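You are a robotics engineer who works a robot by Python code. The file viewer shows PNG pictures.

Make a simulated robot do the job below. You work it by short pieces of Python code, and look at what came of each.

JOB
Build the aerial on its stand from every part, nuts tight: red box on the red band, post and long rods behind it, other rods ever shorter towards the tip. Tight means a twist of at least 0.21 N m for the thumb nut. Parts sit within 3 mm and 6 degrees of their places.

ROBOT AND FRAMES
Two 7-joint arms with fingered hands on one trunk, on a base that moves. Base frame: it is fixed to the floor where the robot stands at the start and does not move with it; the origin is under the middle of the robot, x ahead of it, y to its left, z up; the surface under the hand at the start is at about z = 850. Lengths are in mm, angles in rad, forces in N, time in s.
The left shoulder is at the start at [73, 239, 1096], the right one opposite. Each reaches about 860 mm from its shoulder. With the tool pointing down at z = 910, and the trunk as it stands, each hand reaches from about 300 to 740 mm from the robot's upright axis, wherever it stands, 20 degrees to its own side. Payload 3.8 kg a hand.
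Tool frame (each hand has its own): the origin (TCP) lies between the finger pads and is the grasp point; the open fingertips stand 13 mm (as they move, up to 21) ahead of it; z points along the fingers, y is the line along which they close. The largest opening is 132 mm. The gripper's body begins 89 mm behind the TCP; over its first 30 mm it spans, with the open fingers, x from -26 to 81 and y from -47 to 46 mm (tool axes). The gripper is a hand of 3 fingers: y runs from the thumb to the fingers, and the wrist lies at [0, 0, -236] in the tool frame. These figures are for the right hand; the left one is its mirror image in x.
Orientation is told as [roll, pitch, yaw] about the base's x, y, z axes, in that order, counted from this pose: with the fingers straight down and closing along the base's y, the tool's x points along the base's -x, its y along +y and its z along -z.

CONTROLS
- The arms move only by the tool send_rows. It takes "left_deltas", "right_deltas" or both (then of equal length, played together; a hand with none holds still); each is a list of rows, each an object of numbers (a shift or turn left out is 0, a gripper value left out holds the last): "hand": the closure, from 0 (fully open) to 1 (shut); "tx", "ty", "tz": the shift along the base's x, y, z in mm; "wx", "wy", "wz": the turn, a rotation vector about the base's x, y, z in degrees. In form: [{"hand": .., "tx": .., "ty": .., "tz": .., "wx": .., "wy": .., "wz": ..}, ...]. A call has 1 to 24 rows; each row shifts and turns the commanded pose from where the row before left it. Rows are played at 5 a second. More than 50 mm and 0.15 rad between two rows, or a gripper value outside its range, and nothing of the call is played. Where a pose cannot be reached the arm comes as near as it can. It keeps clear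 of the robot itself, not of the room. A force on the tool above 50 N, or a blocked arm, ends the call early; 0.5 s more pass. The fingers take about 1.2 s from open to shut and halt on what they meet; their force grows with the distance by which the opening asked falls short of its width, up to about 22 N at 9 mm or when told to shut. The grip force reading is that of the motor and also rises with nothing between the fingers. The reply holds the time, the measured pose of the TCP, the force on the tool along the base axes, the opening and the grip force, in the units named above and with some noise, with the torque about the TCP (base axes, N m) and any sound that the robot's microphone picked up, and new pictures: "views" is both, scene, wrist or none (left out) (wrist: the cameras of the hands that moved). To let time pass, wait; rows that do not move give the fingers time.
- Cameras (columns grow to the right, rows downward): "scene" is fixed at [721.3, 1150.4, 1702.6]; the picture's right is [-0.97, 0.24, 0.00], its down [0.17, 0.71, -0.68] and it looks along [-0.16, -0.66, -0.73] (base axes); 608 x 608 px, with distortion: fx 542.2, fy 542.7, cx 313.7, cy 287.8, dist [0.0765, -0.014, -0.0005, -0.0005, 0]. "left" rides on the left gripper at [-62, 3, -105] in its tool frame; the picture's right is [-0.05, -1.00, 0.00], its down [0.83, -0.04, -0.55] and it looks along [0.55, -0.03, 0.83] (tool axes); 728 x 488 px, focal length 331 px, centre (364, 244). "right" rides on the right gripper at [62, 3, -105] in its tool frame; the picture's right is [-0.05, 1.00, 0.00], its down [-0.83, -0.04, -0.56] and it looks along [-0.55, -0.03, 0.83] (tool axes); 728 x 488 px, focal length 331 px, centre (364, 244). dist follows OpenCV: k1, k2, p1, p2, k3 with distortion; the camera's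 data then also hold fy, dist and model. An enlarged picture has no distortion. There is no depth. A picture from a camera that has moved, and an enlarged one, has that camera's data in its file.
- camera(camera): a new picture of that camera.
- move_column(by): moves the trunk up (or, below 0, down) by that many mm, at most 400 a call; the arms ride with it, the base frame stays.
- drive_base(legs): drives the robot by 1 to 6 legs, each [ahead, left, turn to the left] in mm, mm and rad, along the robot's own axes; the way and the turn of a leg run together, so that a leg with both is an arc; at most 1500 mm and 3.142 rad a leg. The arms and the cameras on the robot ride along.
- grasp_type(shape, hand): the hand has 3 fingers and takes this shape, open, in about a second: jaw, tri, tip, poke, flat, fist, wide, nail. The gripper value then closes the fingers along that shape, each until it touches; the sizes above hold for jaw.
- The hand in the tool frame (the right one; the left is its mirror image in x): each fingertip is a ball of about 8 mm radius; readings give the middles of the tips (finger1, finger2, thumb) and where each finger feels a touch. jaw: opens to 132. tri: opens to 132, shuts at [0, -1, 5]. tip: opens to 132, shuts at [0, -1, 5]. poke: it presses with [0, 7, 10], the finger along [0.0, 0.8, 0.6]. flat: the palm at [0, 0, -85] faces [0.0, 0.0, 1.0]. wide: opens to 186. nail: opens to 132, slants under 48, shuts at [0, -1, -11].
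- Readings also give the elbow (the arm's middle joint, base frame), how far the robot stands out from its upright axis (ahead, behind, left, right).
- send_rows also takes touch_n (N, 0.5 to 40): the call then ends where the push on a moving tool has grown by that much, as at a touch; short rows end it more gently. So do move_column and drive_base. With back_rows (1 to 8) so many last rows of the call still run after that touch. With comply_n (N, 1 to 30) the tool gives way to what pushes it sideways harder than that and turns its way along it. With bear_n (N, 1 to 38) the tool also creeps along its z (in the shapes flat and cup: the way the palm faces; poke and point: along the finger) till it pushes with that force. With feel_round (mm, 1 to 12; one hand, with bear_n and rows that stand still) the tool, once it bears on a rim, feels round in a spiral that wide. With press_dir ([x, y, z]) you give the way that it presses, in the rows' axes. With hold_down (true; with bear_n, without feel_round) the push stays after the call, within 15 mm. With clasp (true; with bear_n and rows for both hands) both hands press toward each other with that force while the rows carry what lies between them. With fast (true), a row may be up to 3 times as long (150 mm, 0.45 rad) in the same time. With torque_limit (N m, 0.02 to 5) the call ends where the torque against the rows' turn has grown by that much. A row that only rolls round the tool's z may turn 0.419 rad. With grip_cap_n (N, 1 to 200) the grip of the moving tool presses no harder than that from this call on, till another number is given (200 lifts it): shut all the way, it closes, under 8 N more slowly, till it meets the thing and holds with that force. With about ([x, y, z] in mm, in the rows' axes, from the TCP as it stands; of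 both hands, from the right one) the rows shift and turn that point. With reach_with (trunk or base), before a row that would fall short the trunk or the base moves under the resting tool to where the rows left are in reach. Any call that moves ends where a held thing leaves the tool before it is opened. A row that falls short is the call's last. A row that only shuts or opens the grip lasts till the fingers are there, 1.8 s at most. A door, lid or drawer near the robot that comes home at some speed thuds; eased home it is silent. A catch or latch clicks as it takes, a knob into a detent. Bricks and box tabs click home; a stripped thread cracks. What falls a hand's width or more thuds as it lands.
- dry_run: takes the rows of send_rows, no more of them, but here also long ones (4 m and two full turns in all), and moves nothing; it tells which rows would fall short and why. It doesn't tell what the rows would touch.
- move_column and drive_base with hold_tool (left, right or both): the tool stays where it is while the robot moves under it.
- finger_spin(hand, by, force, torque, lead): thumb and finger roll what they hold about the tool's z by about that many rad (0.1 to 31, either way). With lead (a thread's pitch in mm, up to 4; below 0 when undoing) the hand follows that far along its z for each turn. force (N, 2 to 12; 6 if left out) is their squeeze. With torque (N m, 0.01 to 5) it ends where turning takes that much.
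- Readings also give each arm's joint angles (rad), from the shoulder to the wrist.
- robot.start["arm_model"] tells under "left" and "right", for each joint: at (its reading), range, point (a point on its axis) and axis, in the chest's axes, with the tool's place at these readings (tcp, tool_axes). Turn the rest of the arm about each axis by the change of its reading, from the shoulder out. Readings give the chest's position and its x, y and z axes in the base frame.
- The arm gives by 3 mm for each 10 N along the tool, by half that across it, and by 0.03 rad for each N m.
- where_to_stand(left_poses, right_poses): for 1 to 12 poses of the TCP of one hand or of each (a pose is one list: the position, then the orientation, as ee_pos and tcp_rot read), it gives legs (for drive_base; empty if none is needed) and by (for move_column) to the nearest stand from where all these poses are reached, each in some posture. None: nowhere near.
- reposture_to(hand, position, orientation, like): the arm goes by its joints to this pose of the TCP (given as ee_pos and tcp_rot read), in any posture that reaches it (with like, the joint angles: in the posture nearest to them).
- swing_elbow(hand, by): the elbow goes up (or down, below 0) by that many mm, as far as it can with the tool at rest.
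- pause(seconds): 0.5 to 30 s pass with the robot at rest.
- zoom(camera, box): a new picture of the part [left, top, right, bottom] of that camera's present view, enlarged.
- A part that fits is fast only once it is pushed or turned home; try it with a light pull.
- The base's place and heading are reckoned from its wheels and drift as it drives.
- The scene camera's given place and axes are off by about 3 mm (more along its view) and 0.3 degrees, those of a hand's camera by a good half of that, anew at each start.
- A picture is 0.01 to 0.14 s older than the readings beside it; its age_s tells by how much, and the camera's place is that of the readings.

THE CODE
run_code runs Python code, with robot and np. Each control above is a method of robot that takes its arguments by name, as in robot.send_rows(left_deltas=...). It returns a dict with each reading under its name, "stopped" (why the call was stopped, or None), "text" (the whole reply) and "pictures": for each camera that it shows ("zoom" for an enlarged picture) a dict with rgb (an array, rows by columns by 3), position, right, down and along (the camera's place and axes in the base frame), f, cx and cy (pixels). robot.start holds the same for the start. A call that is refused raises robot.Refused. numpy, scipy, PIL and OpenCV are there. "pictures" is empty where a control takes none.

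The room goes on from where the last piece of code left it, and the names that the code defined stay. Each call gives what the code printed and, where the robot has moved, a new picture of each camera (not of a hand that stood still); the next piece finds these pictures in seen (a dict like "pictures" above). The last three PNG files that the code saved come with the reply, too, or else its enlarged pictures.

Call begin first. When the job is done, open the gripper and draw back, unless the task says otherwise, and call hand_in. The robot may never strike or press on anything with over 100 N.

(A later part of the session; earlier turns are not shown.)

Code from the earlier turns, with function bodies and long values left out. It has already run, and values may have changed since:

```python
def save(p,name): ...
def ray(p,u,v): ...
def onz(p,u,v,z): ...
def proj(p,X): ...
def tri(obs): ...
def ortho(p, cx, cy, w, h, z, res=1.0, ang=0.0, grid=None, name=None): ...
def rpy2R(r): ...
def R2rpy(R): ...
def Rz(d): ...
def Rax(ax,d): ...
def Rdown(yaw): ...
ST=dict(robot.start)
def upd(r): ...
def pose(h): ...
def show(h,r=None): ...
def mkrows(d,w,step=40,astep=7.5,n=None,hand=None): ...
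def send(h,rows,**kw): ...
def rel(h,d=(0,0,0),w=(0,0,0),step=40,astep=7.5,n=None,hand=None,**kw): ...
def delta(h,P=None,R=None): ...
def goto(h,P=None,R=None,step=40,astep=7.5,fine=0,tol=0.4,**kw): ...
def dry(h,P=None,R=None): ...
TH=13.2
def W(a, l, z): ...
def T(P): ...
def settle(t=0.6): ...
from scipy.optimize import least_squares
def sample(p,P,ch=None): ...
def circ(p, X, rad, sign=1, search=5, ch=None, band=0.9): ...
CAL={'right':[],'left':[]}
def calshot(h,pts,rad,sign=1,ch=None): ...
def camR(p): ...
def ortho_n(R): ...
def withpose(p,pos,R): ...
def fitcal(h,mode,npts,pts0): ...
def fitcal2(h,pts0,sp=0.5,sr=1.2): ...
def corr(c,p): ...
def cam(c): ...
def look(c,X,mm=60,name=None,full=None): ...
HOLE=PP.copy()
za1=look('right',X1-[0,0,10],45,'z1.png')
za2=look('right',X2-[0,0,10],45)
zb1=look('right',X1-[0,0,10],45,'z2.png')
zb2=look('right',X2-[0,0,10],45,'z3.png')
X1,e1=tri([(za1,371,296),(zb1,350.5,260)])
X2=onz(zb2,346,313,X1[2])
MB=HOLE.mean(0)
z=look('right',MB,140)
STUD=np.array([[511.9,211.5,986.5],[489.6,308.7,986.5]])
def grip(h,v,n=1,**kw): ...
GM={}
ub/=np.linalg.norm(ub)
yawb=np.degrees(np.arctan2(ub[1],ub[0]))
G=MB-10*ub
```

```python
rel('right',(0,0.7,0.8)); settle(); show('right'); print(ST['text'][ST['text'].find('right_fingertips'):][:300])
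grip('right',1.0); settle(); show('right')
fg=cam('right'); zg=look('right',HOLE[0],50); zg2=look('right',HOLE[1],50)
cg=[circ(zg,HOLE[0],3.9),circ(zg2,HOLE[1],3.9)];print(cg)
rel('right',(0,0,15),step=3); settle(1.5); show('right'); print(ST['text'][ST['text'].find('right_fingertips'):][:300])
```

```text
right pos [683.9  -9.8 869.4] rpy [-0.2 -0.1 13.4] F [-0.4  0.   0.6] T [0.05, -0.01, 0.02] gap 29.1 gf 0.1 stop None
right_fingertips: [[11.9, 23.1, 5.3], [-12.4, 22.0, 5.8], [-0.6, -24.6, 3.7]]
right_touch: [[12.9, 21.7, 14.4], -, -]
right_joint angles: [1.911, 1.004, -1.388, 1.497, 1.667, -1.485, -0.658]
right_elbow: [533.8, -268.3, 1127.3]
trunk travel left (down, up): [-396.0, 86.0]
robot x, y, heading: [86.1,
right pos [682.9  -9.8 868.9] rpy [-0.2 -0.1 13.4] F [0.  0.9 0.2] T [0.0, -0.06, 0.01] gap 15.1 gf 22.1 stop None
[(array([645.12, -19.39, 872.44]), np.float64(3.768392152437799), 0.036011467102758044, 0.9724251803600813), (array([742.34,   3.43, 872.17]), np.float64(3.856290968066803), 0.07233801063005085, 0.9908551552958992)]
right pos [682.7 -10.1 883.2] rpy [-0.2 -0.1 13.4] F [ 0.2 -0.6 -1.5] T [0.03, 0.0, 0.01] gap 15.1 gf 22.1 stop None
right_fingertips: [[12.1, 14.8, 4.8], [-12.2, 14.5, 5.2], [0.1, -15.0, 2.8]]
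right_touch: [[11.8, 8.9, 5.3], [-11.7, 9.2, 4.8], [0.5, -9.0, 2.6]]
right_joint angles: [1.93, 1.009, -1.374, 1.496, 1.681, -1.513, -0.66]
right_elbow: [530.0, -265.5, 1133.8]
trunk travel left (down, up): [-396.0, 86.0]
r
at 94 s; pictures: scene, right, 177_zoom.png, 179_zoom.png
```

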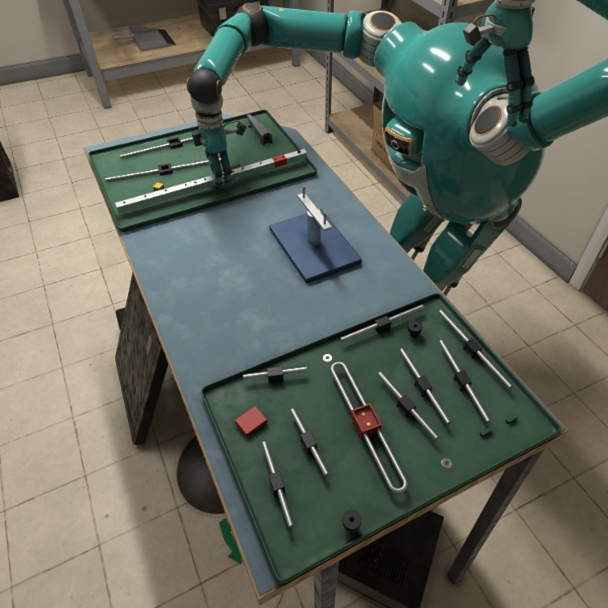

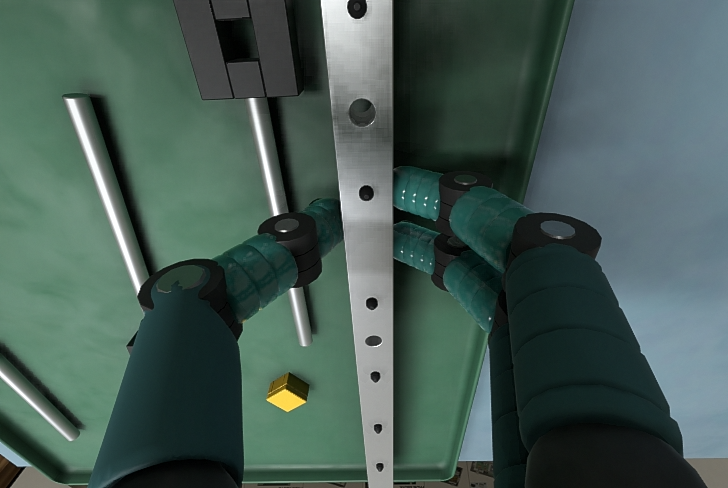

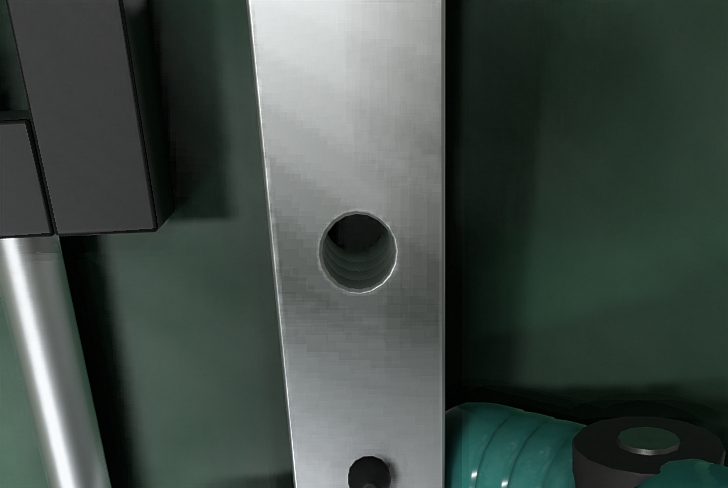

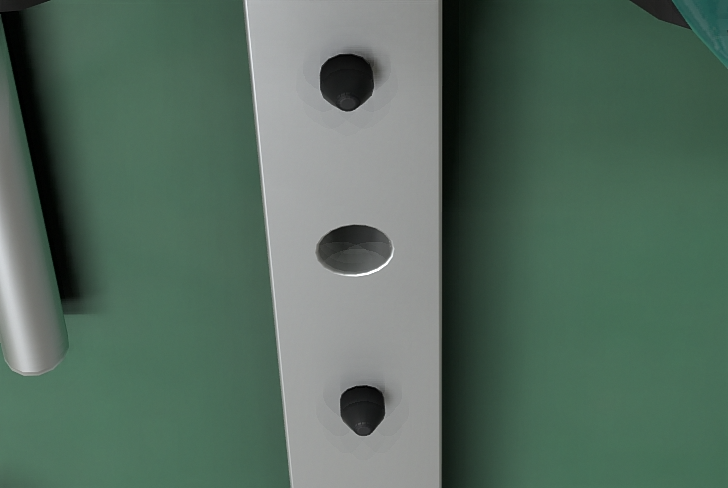

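```python
def tocam(p,X): return (np.array(X)-p['position'])@camR(p)
def fromcam(p,x): return p['position']+camR(p)@np.array(x)
HC=[tocam(zg,cg[0][0]),tocam(zg2,cg[1][0])]
def holes_now():
    f=cam('right'); o=[]
    for x in HC:
        X=fromcam(f,x); z=look('right',X,40,full=f); C,r,e,s=circ(z,X,3.8,search=3); o.append(C); print('hole shift',C-X,round(r,2),round(s,2))
    print('dist',np.linalg.norm(o[0]-o[1]))
    return o
holes_now()
p,R=pose('right')
goto('right',np.r_[p[:2],1025],step=20)
yaws=np.degrees(np.arctan2(*(STUD[1]-STUD[0])[1::-1])); print(yaws)
goto('right',W(640,-120,1025),Rdown(yaws),astep=5)
us=(STUD[1]-STUD[0])/np.linalg.norm(STUD[1]-STUD[0]); ns=np.array([us[1],-us[0],0])
Pt=STUD.mean(0)-10*us
goto('right',np.r_[(Pt+22*ns)[:2],1015],Rdown(yaws),step=20); settle(1.0); show('right')
hn=holes_now(); print(hn)
look('right',STUD[0],50,'z1.png');look('right',STUD[1],50,'z2.png');
```

```text
hole shift [ 0.06 -0.18  0.  ] 3.94 0.93
hole shift [-0.27  0.04  0.  ] 3.85 1.0
dist 99.60256563943156
102.92140914654475
right pos [ 526.5  255.9 1016.8] rpy [ -0.1  -0.2 103.2] F [ 0.3 -0.8 -1.4] T [-0.01, 0.01, -0.04] gap 15.1 gf 22.1 stop None
hole shift [0.64 0.41 0.  ] 3.79 0.42
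hole shift [ 0.57 -0.6   0.  ] 3.84 0.91
dist 98.90362825897097
[array([ 535.21,  216.11, 1020.98]), array([ 512.94,  312.48, 1020.89])]
at 104 s; pictures: scene, right, z1.png, z2.png
```

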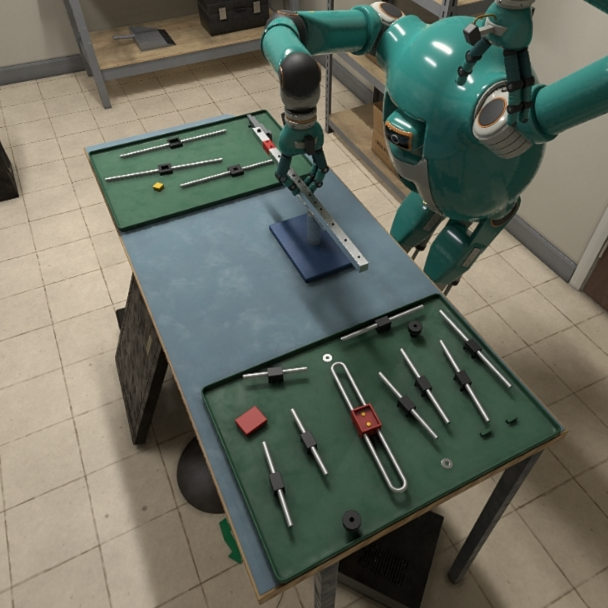

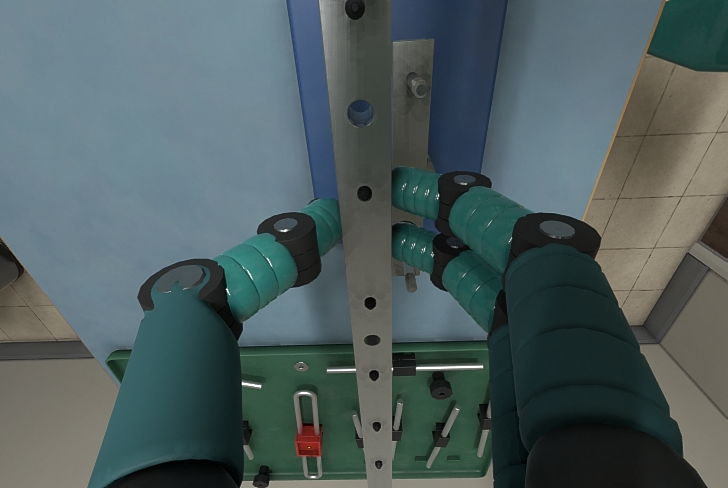

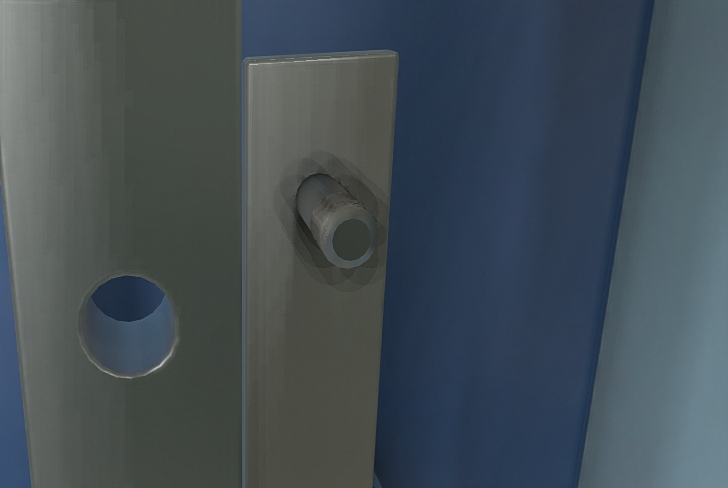

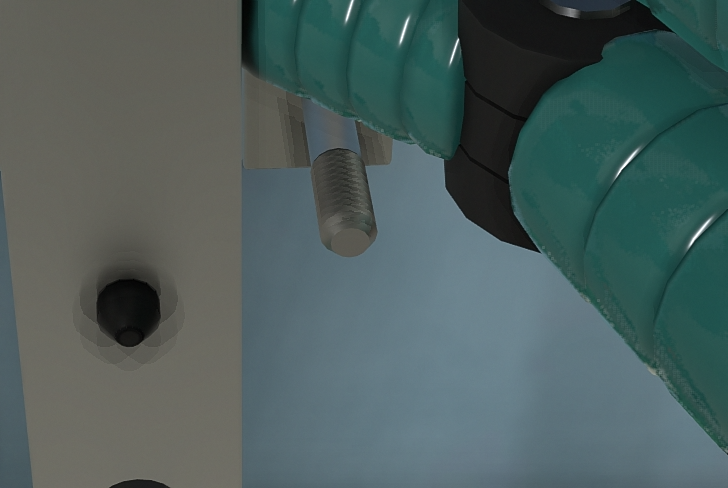

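```python
z1=look('right',STUD[0],50);z2=look('right',STUD[1],50)
for zz in (985.5,986.5,987.5):
    a=onz(z1,351,239,zz);b=onz(z2,350,243,zz);print('stud',a,b,np.linalg.norm(a-b))
zh2=look('right',hn[1],40,'z1.png')
for zz in (1019,1020,1021):
    a=onz(z1,129,326.5,zz); b=circ(zh2,np.r_[onz(zh2,*proj(zh2,hn[1]),zz)],3.8,search=1)[0]; print('hole',a,b,np.linalg.norm(a-b), 'r',np.linalg.norm(onz(z1,79,326.5,zz)-onz(z1,179,326.5,zz))/2,'w',np.linalg.norm(onz(z1,10,326.5,zz)-onz(z1,243,326.5,zz)))
# lower rim of hole 1
pp=np.array([onz(z1,u,v,1002) for u,v in [(91,294),(103,314),(128,322),(153,314),(165,294)]])
s=least_squares(lambda q:np.hypot(pp[:,0]-q[0],pp[:,1]-q[1])-q[2],[535,216,3.8]);print(s.x,s.fun)
```

```text
stud [513.15 211.41 985.5 ] [490.7  309.67 985.5 ] 100.79379066478273
stud [513.33 211.28 986.5 ] [491.05 308.82 986.5 ] 100.05380274081953
stud [513.51 211.15 987.5 ] [491.39 307.97 987.5 ] 99.31381481685638
hole [ 535.02  216.52 1019.  ] [ 512.46  314.68 1019.  ] 100.7174051733027 r 4.037873072338026 w 18.81688922009459
hole [ 535.04  216.3  1020.  ] [ 512.7   313.49 1020.  ] 99.73015620041782 r 3.9985597514918654 w 18.633685243648547
hole [ 535.06  216.08 1021.  ] [ 512.95  312.32 1021.  ] 98.75704331603238 r 3.9592464306456465 w 18.450481267202402
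[535.37 216.42   3.61] [-0.02  0.06 -0.07  0.05 -0.01]
at 104 s; pictures: z1.png
```

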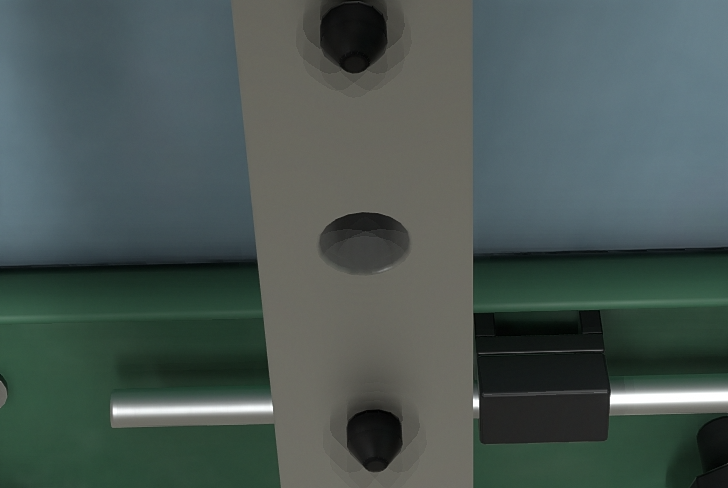

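```python
f0=cam('right'); p0,_=pose('right')
HB=[tocam(f0,[535.35,216.4,1002]),tocam(f0,[512.95,313.9,1002])]
ST1=np.array([513.33,211.28,986.5]);ST2=np.array([491.05,308.82,986.5])
rel('right',(-21.95,-5.1,0),step=8); rel('right',(0,0,-12),step=5); settle(); show('right')
f=cam('right'); print(pose('right')[0]-p0, fromcam(f,HB[0])-ST1, fromcam(f,HB[1])-ST2)
z1=look('right',ST1,40,'z1.png'); print(proj(z1,ST1),proj(z1,fromcam(f,HB[0])))
look('scene',(ST1+ST2)/2,200,'z2.png');
```

```text
right pos [ 503.8  249.8 1003.8] rpy [  0.1   0.  102.8] F [ 0.3 -0.1 -1. ] T [-0.01, -0.01, -0.04] gap 15.1 gf 22.4 stop None
[-22.7  -6.1 -13. ] [-1.54 -0.47  2.83] [-0.97 -0.36  2.61]
[364.06 243.95] [383.21 248.18]
at 106 s; pictures: scene, right, z1.png, z2.png
```

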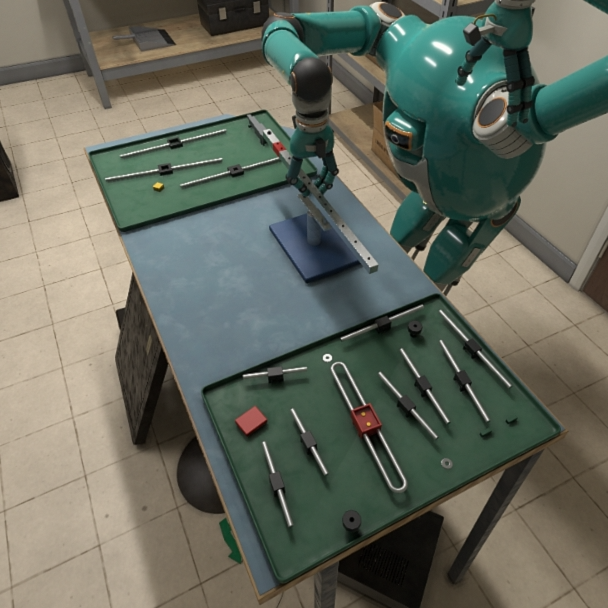

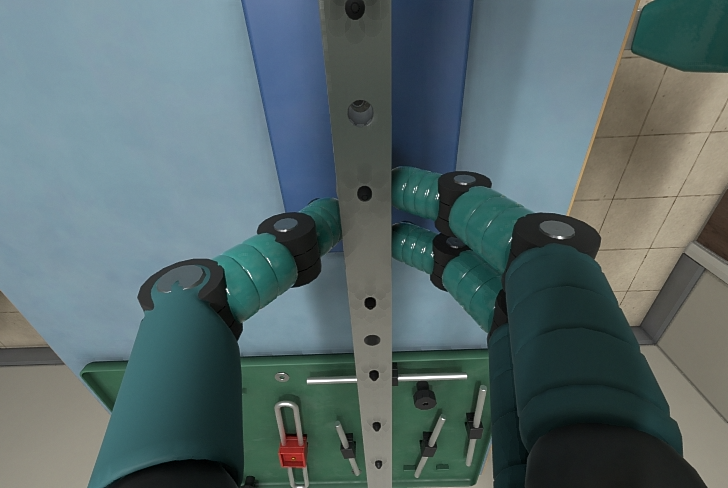

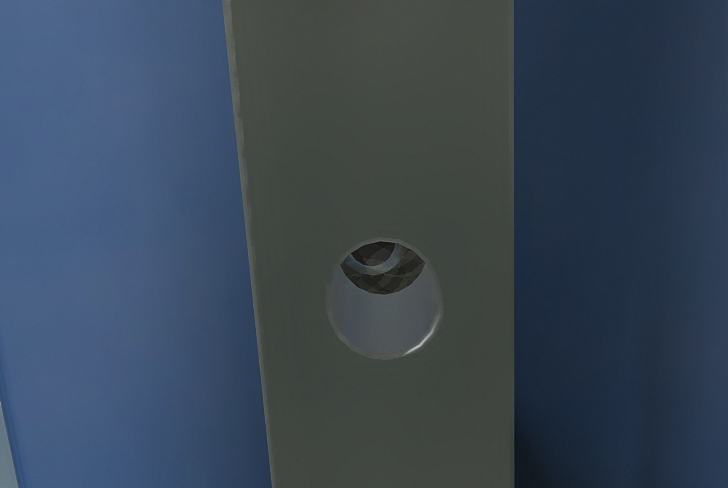

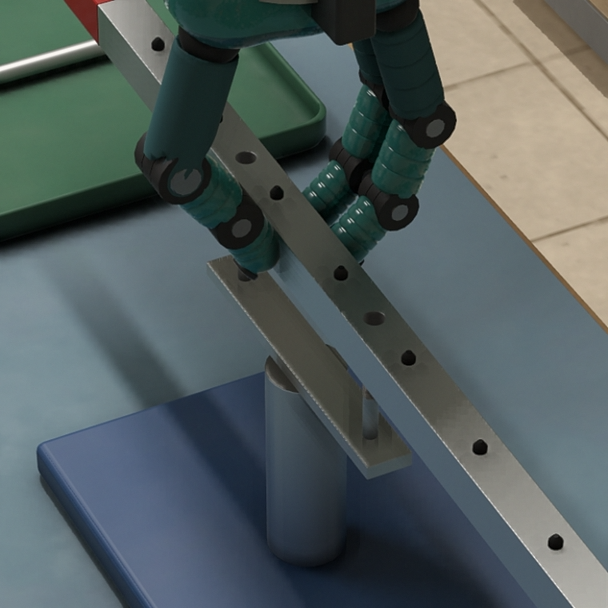

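```python
rel('right',(0.7,0.1,0)); settle(); show('right')
r=rel('right',(0,0,-10),step=1.5,touch_n=4); settle(); show('right')
if not r['stopped']:
    r=rel('right',(0,0,-24),step=2,touch_n=5); settle(); show('right')
look('right',ST1,40,'z1.png');look('scene',(ST1+ST2)/2,200,'z2.png');
```

```text
right pos [ 502.9  249.6 1004.7] rpy [  0.1   0.  102.8] F [ 0.  -0.3 -1.2] T [0.0, 0.0, 0.0] gap 15.1 gf 22.5 stop None
right pos [503.2 248.9 994.8] rpy [  0.1   0.  102.8] F [ 0.3 -0.1 -1.1] T [-0.01, 0.01, -0.02] gap 15.1 gf 22.1 stop None
right pos [502.7 251.  970.3] rpy [  0.1   0.  102.8] F [-0.3  0.2 -1.5] T [0.03, -0.03, -0.02] gap 15.2 gf 22.0 stop None
at 113 s; pictures: scene, right, z1.png, z2.png
```

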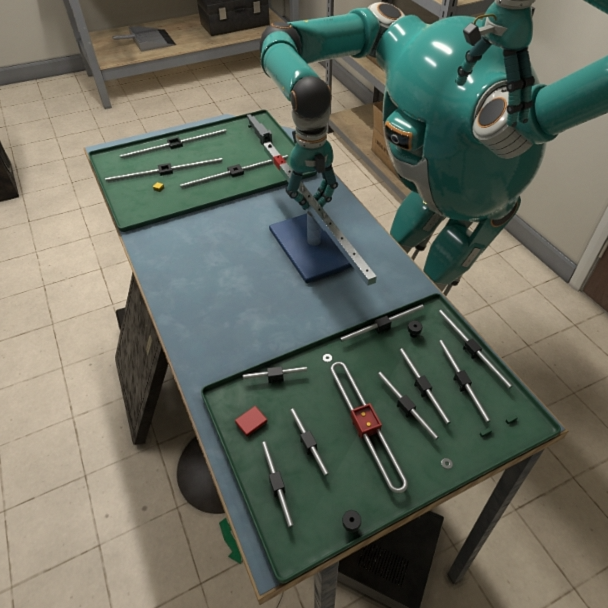

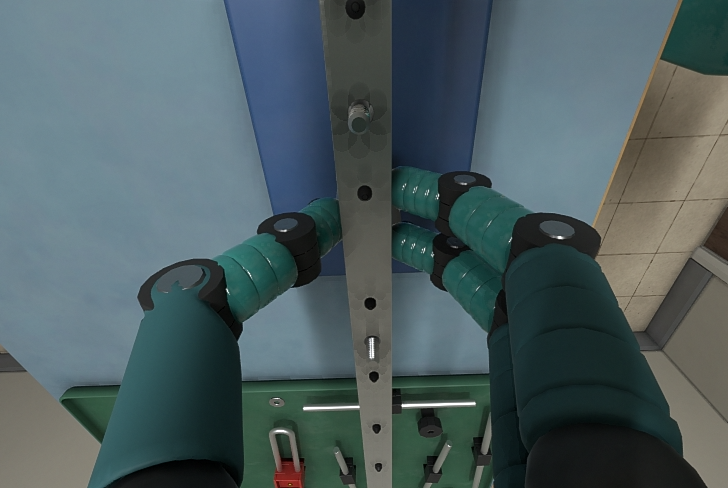

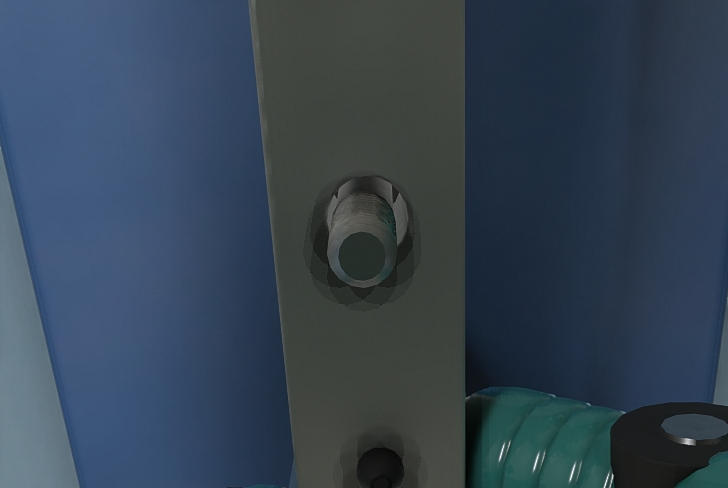

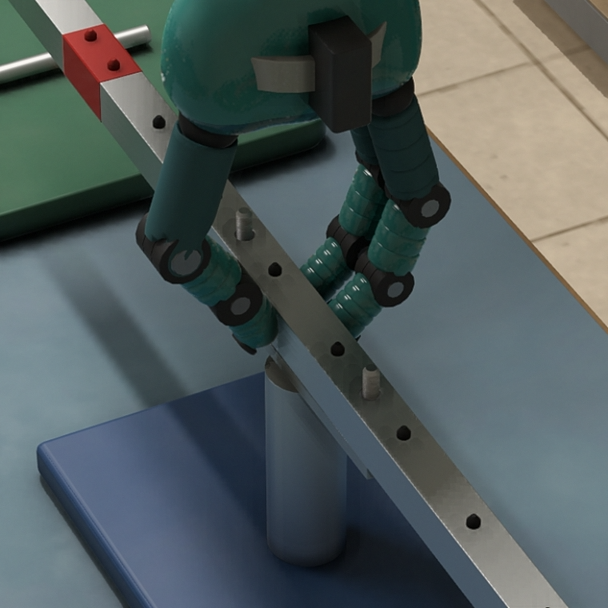

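```python
r=rel('right',(0,0,-5),step=0.7,touch_n=3); settle(); show('right')
grip('right',0.7); settle(); show('right')
rel('right',(0,0,60),step=10); grip('right',0.4); settle(); show('right')
look('right',ST1,40,'z1.png');look('scene',(ST1+ST2)/2,200,'z2.png');
```

```text
STOPPED: stopped in row 5 (right hand): the force on the tool changed by as much as was asked; the commanded pose now lies on the row's line, as far along as the tool got
right pos [504.1 249.  970.8] rpy [  0.1   0.  102.8] F [-1.4 -1.   0.8] T [0.01, 0.03, -0.01] gap 15.2 gf 21.8 stop None
right pos [504.1 249.  970.6] rpy [  0.1   0.  102.8] F [0.3 0.4 0.3] T [0.02, 0.0, -0.01] gap 39.5 gf 0.0 stop None
right pos [ 502.7  248.5 1029.1] rpy [  0.1   0.  102.8] F [-0.5 -0.8  0.5] T [0.0, 0.01, 0.0] gap 78.1 gf 0.0 stop None
at 120 s; pictures: scene, right, z1.png, z2.png
```

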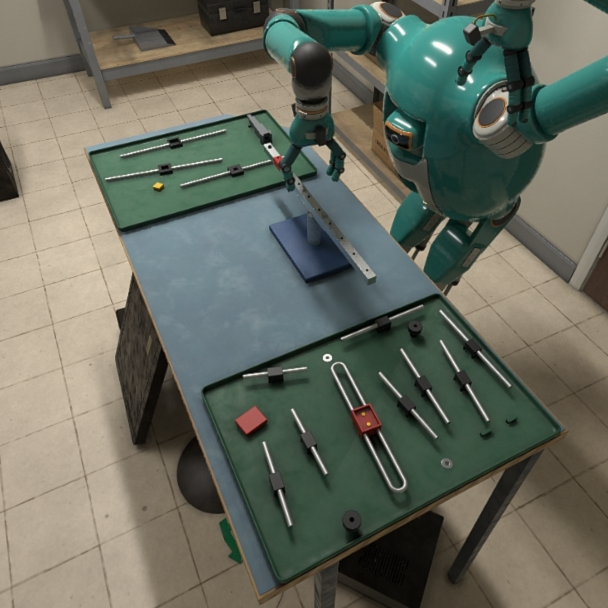

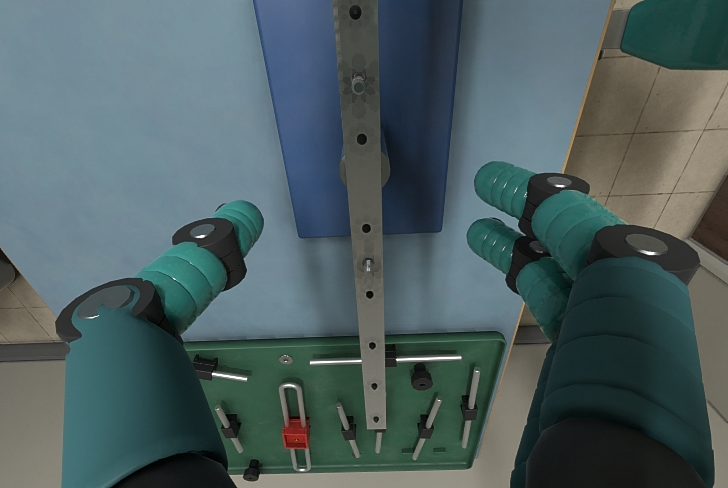

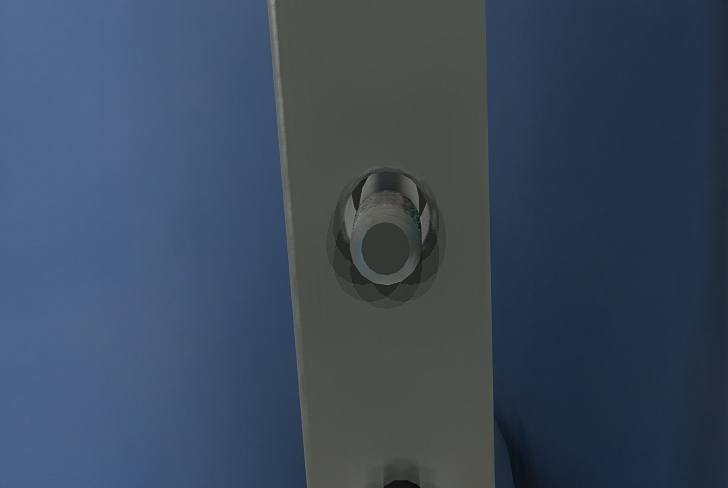

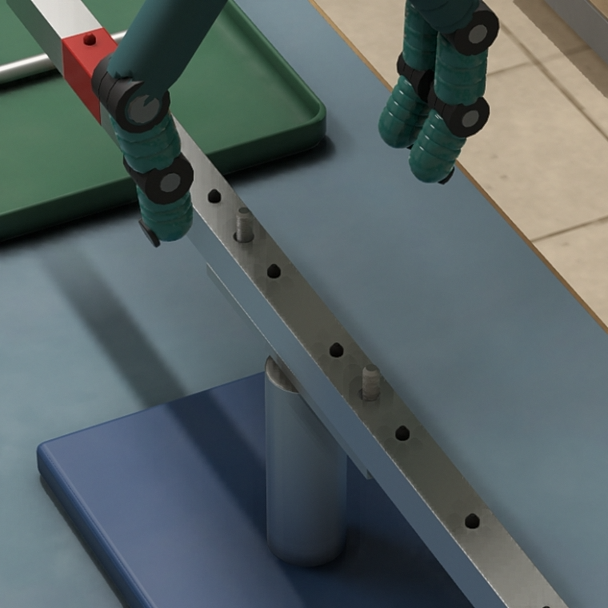

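```python
def rect(p,X,half=12,res=0.05,ang=0):
    return ortho(p,X[0],X[1],2*half,2*half,X[2],res,ang)
f0=cam('right'); p0,_=pose('right'); cum=np.zeros(3)
box=[330,55,390,115]
def zb():
    z=robot.zoom(camera='right',box=[320,55,400,115])['pictures']['zoom']; return corr('right',z)
zr=zb(); c0=circ(zr,ST1,2.0,sign=1,search=3,band=0.4); print(c0)
for d in [(0.5,0,0),(0.5,0,0),(0,0.5,0),(0,0.5,0),(-1,0,0),(0,-1,0),(3,0,0),(0,3,0),(-3,-3,0),(0.2,0,0),(0.2,0,0),(-0.4,0,0)]:
    rel('right',d); settle(); cum+=d
    z=zb(); zz=withpose(z,zr['position'],camR(zr))
    c=circ(zz,c0[0]-cum,2.0,sign=1,search=2,band=0.4)
    print('cmd',cum[:2],'true',(c0[0]-c[0])[:2],round(c[2],2),'tcp',pose('right')[0]-p0,'cam',z['position']-zr['position'],ST['right_tcp_rot'])
save(z,'z1.png')
```

```text
(array([511.56, 211.33, 986.5 ]), np.float64(1.9712663786513889), 0.009979008417176027, 0.6959918038008159)
cmd [0.5 0. ] true [ 1.01 -0.27] 0.01 tcp [1.3 1.3 0.7] cam [ 2.3  1.1 -0.9] [0.001, 0.0, 1.795]
cmd [1. 0.] true [ 0.99 -0.24] 0.01 tcp [1.2 1.3 0.7] cam [ 2.2  1.1 -0.9] [0.001, 0.0, 1.795]
cmd [1.  0.5] true [ 0.96 -0.23] 0.01 tcp [1.2 1.3 0.7] cam [ 2.2  1.1 -0.9] [0.001, 0.0, 1.795]
cmd [1. 1.] true [1.14 0.81] 0.01 tcp [1.1 1.3 1.8] cam [ 3.   1.1 -1.1] [0.001, 0.0, 1.795]
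cmd [0. 1.] true [1.2  0.74] 0.01 tcp [1.1 1.2 1.8] cam [ 3.1  1.  -1.1] [0.001, 0.0, 1.795]
cmd [0. 0.] true [ 1.01 -0.31] 0.01 tcp [1.  1.6 0.7] cam [ 2.6 -0.8  0.6] [0.001, 0.0, 1.795]
cmd [3. 0.] true [ 3.82 -0.35] 0.01 tcp [4.8 0.3 0.9] cam [ 4.4 -1.1 -1.3] [0.001, 0.0, 1.795]
cmd [3. 3.] true [3.52 2.85] 0.01 tcp [4.6 4.  0.8] cam [ 4.6  3.2 -1.3] [0.001, 0.0, 1.795]
cmd [0. 0.] true [ 0.15 -0.15] 0.01 tcp [-0.3  1.1  0.3] cam [ 1.1 -0.  -0.9] [0.001, 0.0, 1.795]
cmd [0.2 0. ] true [ 0.09 -0.09] 0.01 tcp [-0.4  1.2  0.3] cam [ 1.   0.1 -0.8] [0.001, 0.0, 1.795]
cmd [0.4 0. ] true [ 1.07 -0.35] 0.01 tcp [1.5 0.9 1.3] cam [ 0.9  0.3 -0.7] [0.001, 0.0, 1.795]
cmd [0. 0.] true [ 0.06 -0.09] 0.01 tcp [0.1 0.7 0.6] cam [ 0.7  0.1 -1. ] [0.001, 0.0, 1.795]
at 133 s; pictures: scene, z1.png
```

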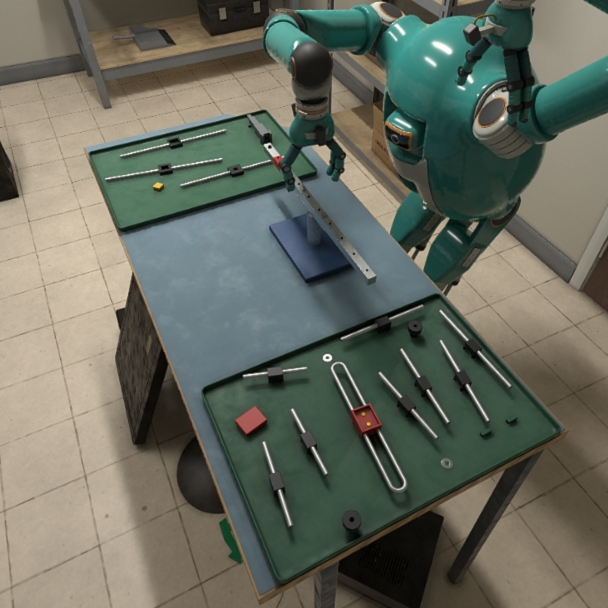

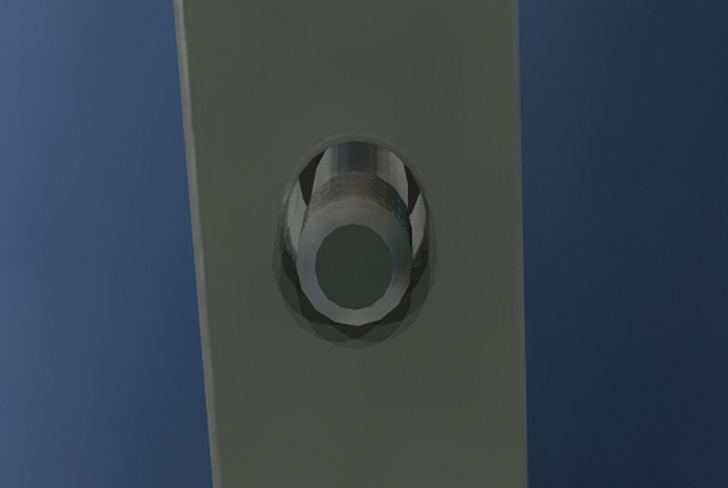

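```python
goto('right',W(520,-50,1090),Rdown(TH+45)); goto('right',W(450,-280,1100),Rdown(TH))
print(T(pose('left')[0]), ST['robot x, y, heading'])
for yaw in (0,90,-90):
    print(yaw,dry('left',W(500,330,1120),Rdown(TH+yaw)))
print(ST['text'][:700])
def P6(P,R): return [float(x) for x in P]+[float(x) for x in R2rpy(R)]
for yaw in (180,90,-90,0):
    r=robot.where_to_stand(left_poses=[P6(W(850,600,870),Rdown(TH+yaw)),P6(W(410,550,870),Rdown(TH+yaw))]); print(yaw,r['text'])
```

```text
[ 297.88  308.33 1231.4 ] [86.1, 18.1, 0.237]
0 every row is in reach
left fingertips at the last pose, as now bent (base frame): [[406.0, 510.0, 1115.0], [383.0, 505.0, 1115.0], [428.0, 362.0, 1116.0]]
90 every row is in reach
left fingertips at the last pose, as now bent (base frame): [[336.0, 430.0, 1115.0], [342.0, 407.0, 1115.0], [484.0, 452.0, 1116.0]]
-90 every row is in reach
left fingertips at the last pose, as now bent (base frame): [[486.0, 440.0, 1115.0], [480.0, 464.0, 1115.0], [338.0, 418.0, 1116.0]]
time_s: 136.2
left_ee_pos: [219.6, 368.2, 1231.4]
left_tcp_rot: [0.001, 0.001, 0.234]
left_contact_force: [0.0, 0.3, 0.7]
left_ft_torque: [0.02, -0.02, -0.02]
left_finger_gap: 132.2
left_finger_force: 0.0
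left_shape: jaw
left_fingertips: [[-11.2, 74.5, 5.0], [11.7, 73.9, 4.3], [0.2, -75.1, 3.7]]
left_joint angles: [1.148, 2.466, 0.117, 1.937, -0.419, 1.995, -0.885]
left_elbow: [-20.6, 469.1, 1320.4]
right_ee_pos: [502.8, -170.1, 1101.8]
right_tcp_rot: [0.007, -0.002, 0.223]
right_contact_force: [-0.1, -0.6, 1.3]
right_ft_torque: [0.02, 0.03, -0.02]
right_finger_gap: 78.1
right_finger_force: 0.1
right_shape: jaw
right_fingertips: [[12.0, 46.8, 5.0], [-12.0, 47.7, 5.6], [-0.6, -49.5, 4.2]]
rig
180 legs: [[0.0, 300.0, 0.0], [0.0, 0.0, -1.047]]
by: -100.0
90 legs: [[0.0, 300.0, 0.0], [0.0, 0.0, -1.047]]
by: -100.0
-90 legs: [[0.0, 300.0, 0.0], [0.0, 0.0, -1.047]]
by: -100.0
0 legs: [[0.0, 300.0, 0.0], [0.0, 0.0, -1.047]]
by: -100.0
at 136 s; pictures: scene, right
```

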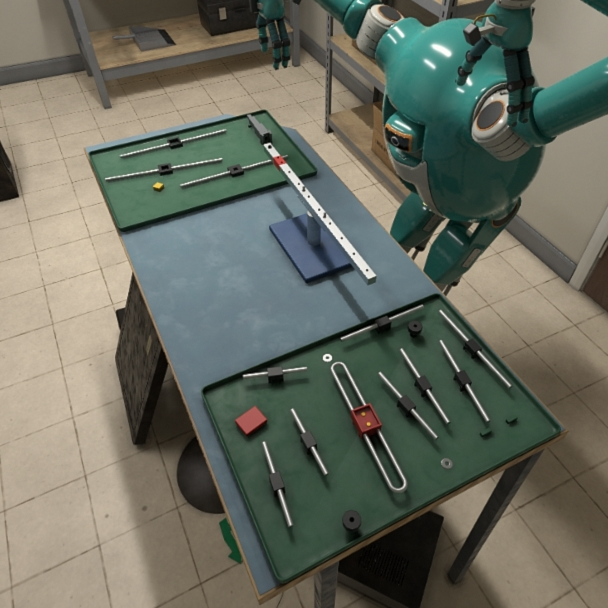

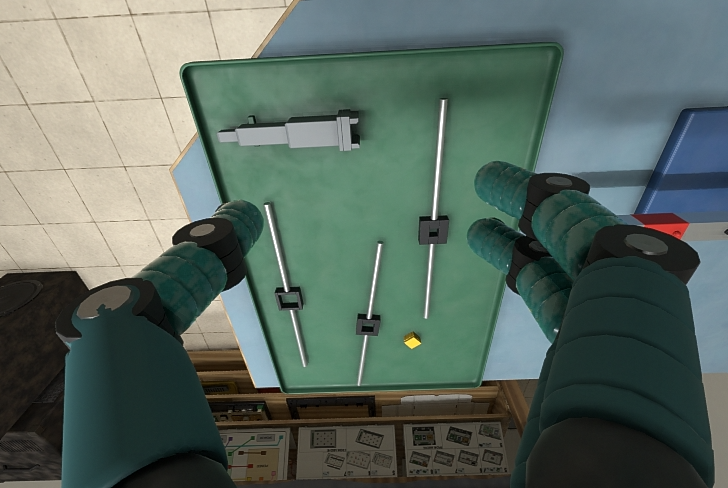

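```python
r=goto('left',W(480,330,1130),Rdown(TH+90)); print(r['text'][:520])
r=upd(robot.drive_base(legs=[[0,260,0]])); print(r['stopped'],r['robot x, y, heading'],r['stands out']); settle(); show('left'); print(T(pose('left')[0]))
```

```text
time_s: 139.1
left_ee_pos: [392.6, 430.1, 1128.4]
left_tcp_rot: [0.003, 0.0, 1.802]
left_contact_force: [-0.7, -0.4, 0.8]
left_ft_torque: [0.03, -0.02, -0.02]
left_finger_gap: 132.2
left_finger_force: 0.1
left_shape: jaw
left_fingertips: [[-11.2, 74.5, 5.0], [11.7, 73.9, 4.3], [0.2, -75.1, 3.7]]
left_joint angles: [0.368, 2.396, 0.368, 1.768, -0.737, 1.62, 0.503]
left_elbow: [101.3, 490.8, 1328.3]
right_ee_pos: [502.8, -169.8, 1101.6]
right_tcp_rot: [0.005, 0.001, 0.226]
right_contact_force: [-0.1, 0.1, -0.5]
right
None [26.2, 272.7, 0.233] [479.0, 280.0, 535.0, 579.0]
left pos [ 331.1  678.7 1128.6] rpy [ -0.1  -0.1 103. ] F [-0.3 -0.3  0.5] T [0.0, 0.0, 0.02] gap 132.2 gf 0.0 stop None
[ 477.33  585.16 1128.6 ]
at 142 s; pictures: scene, right, left
```

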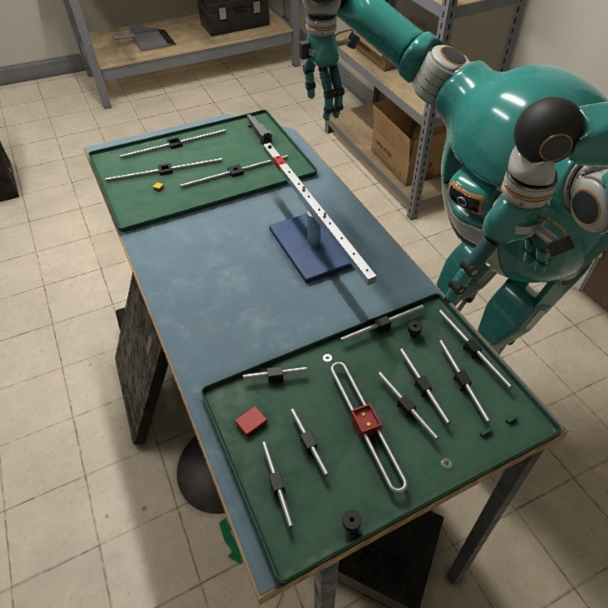

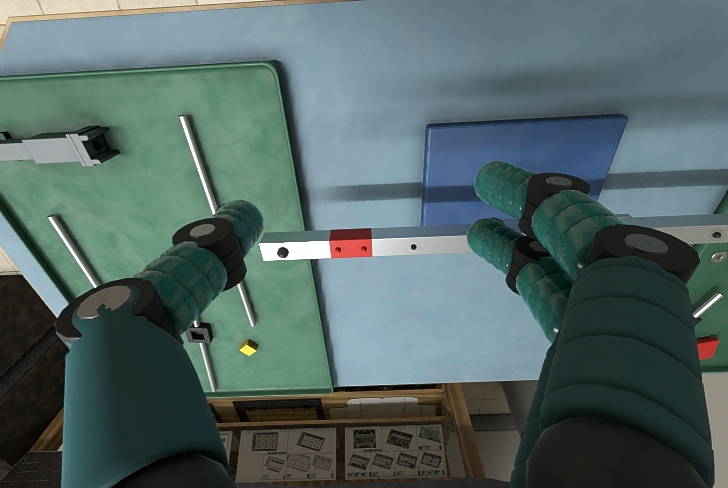

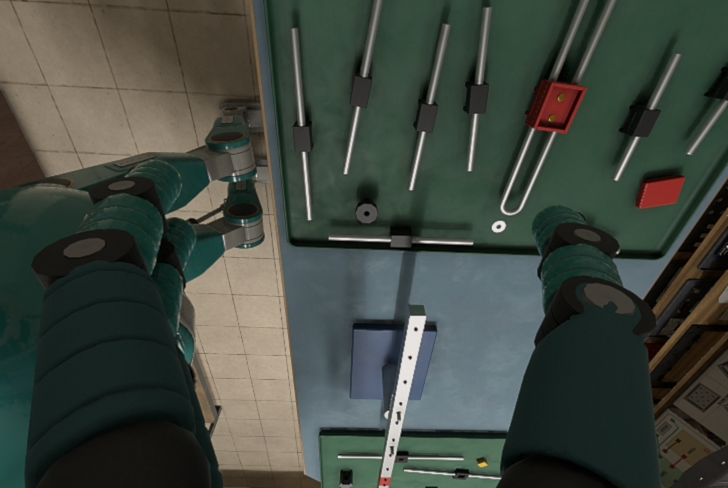

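```python
f=cam('left'); W1=onz(f,498.5,227,856); N1=onz(f,367,213,885); print(W1,N1,T(W1),T(N1))
goto('left',W(520,470,1100),Rdown(TH+135)); r=goto('left',np.r_[(N1+W(-60,0,0))[:2],960],Rdown(TH+180)); settle(); print(ST['left_joint angles'])
zn=look('left',N1-[0,0,10],70,'z1.png')
zs=look('scene',N1-[0,0,10],60,'z2.png')
```

```text
[546.94 570.31 856.  ] [368.43 557.93 885.  ] [662.72 430.35 856.  ] [486.1  459.06 885.  ]
[-0.143, 2.433, 0.785, 2.288, -0.972, 1.126, 2.676]
at 147 s; pictures: scene, left, z1.png, z2.png
```

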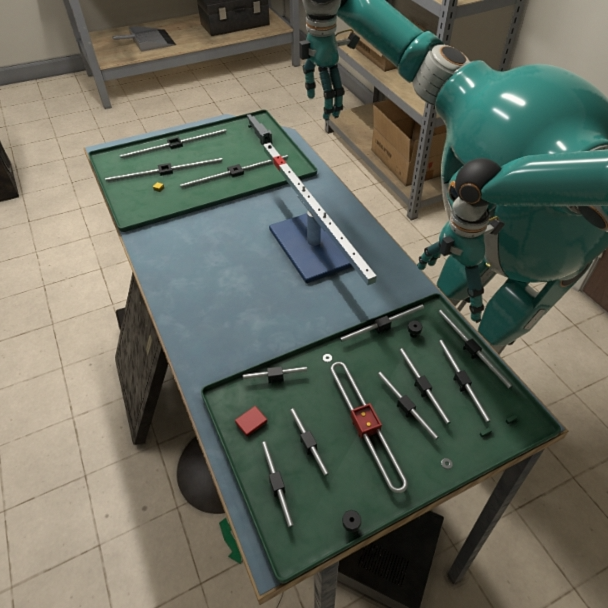

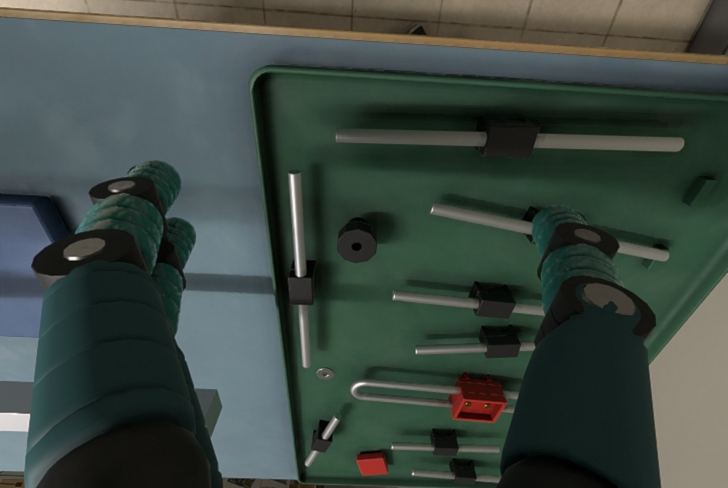

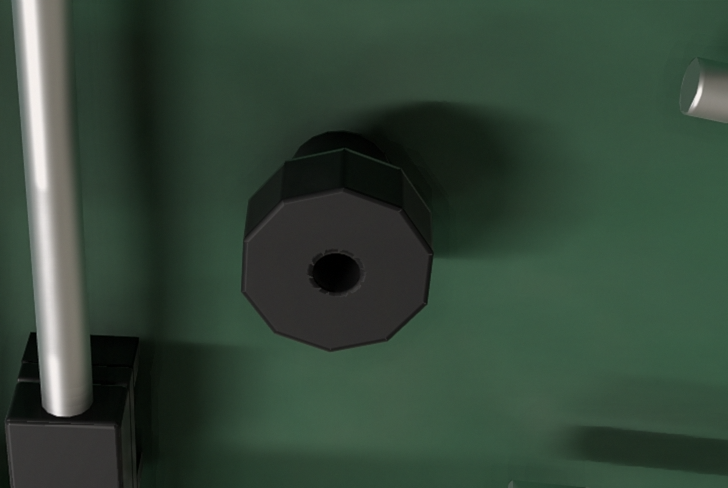

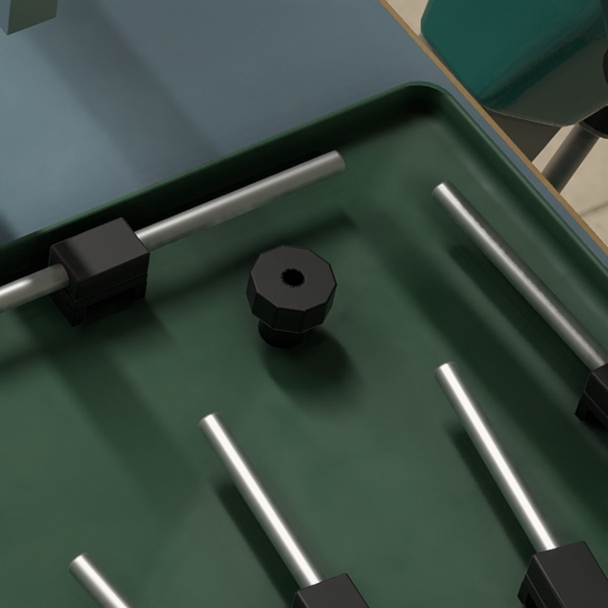

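```python
def calshot(h,pts,rads,signs,chs=None):
    settle(0.8); f=cam(h); out=[]
    for i,X in enumerate(pts):
        uv=proj(f,X)
        if not(20<uv[0]<708 and 20<uv[1]<468): continue
        z=look(h,X,40,full=f); C,r,e,s=circ(z,X,rads[i],signs[i],search=6,ch=chs[i] if chs else None)
        out.append((i,C,round(r,2),round(e,3),round(s,2)))
        if s>0.5 and e<0.12: CAL[h].append(dict(i=i,p=z['raw'],uv=proj(z,C),tcp=pose(h)))
    print(out); return z
CAL['left']=[]
W1[2]=856
goto('left',np.r_[(W1+W(-10,0,0))[:2],960],Rdown(TH+180))
z=calshot('left',[W1],[9],[-1]); save(z,'z1.png')
goto('left',np.r_[(W1+W(0,60,0))[:2],960],Rdown(TH+90)); settle()
z=calshot('left',[W1],[9],[-1]); save(z,'z2.png'); 
goto('left',np.r_[(W1+W(0,150,0))[:2],960],Rdown(TH+90)); settle()
z=look('left',[522,720,880],80,'z3.png')
```

```text
goto residual [98.71  9.03 -0.5 ] [ 0.19 -0.07  0.73]
[(0, array([550.83, 570.1 , 856.  ]), np.float64(8.95), 0.029, 0.83)]
goto residual [89.54 66.62 -0.7 ] [  0.28   0.42 -86.69]
[(0, array([551.46, 570.45, 856.  ]), np.float64(8.95), 0.032, 0.85)]
goto residual [ 8.69 18.05 -2.  ] [  0.02  -0.05 -10.36]
at 154 s; pictures: scene, left, z1.png, z2.png, z3.png
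```

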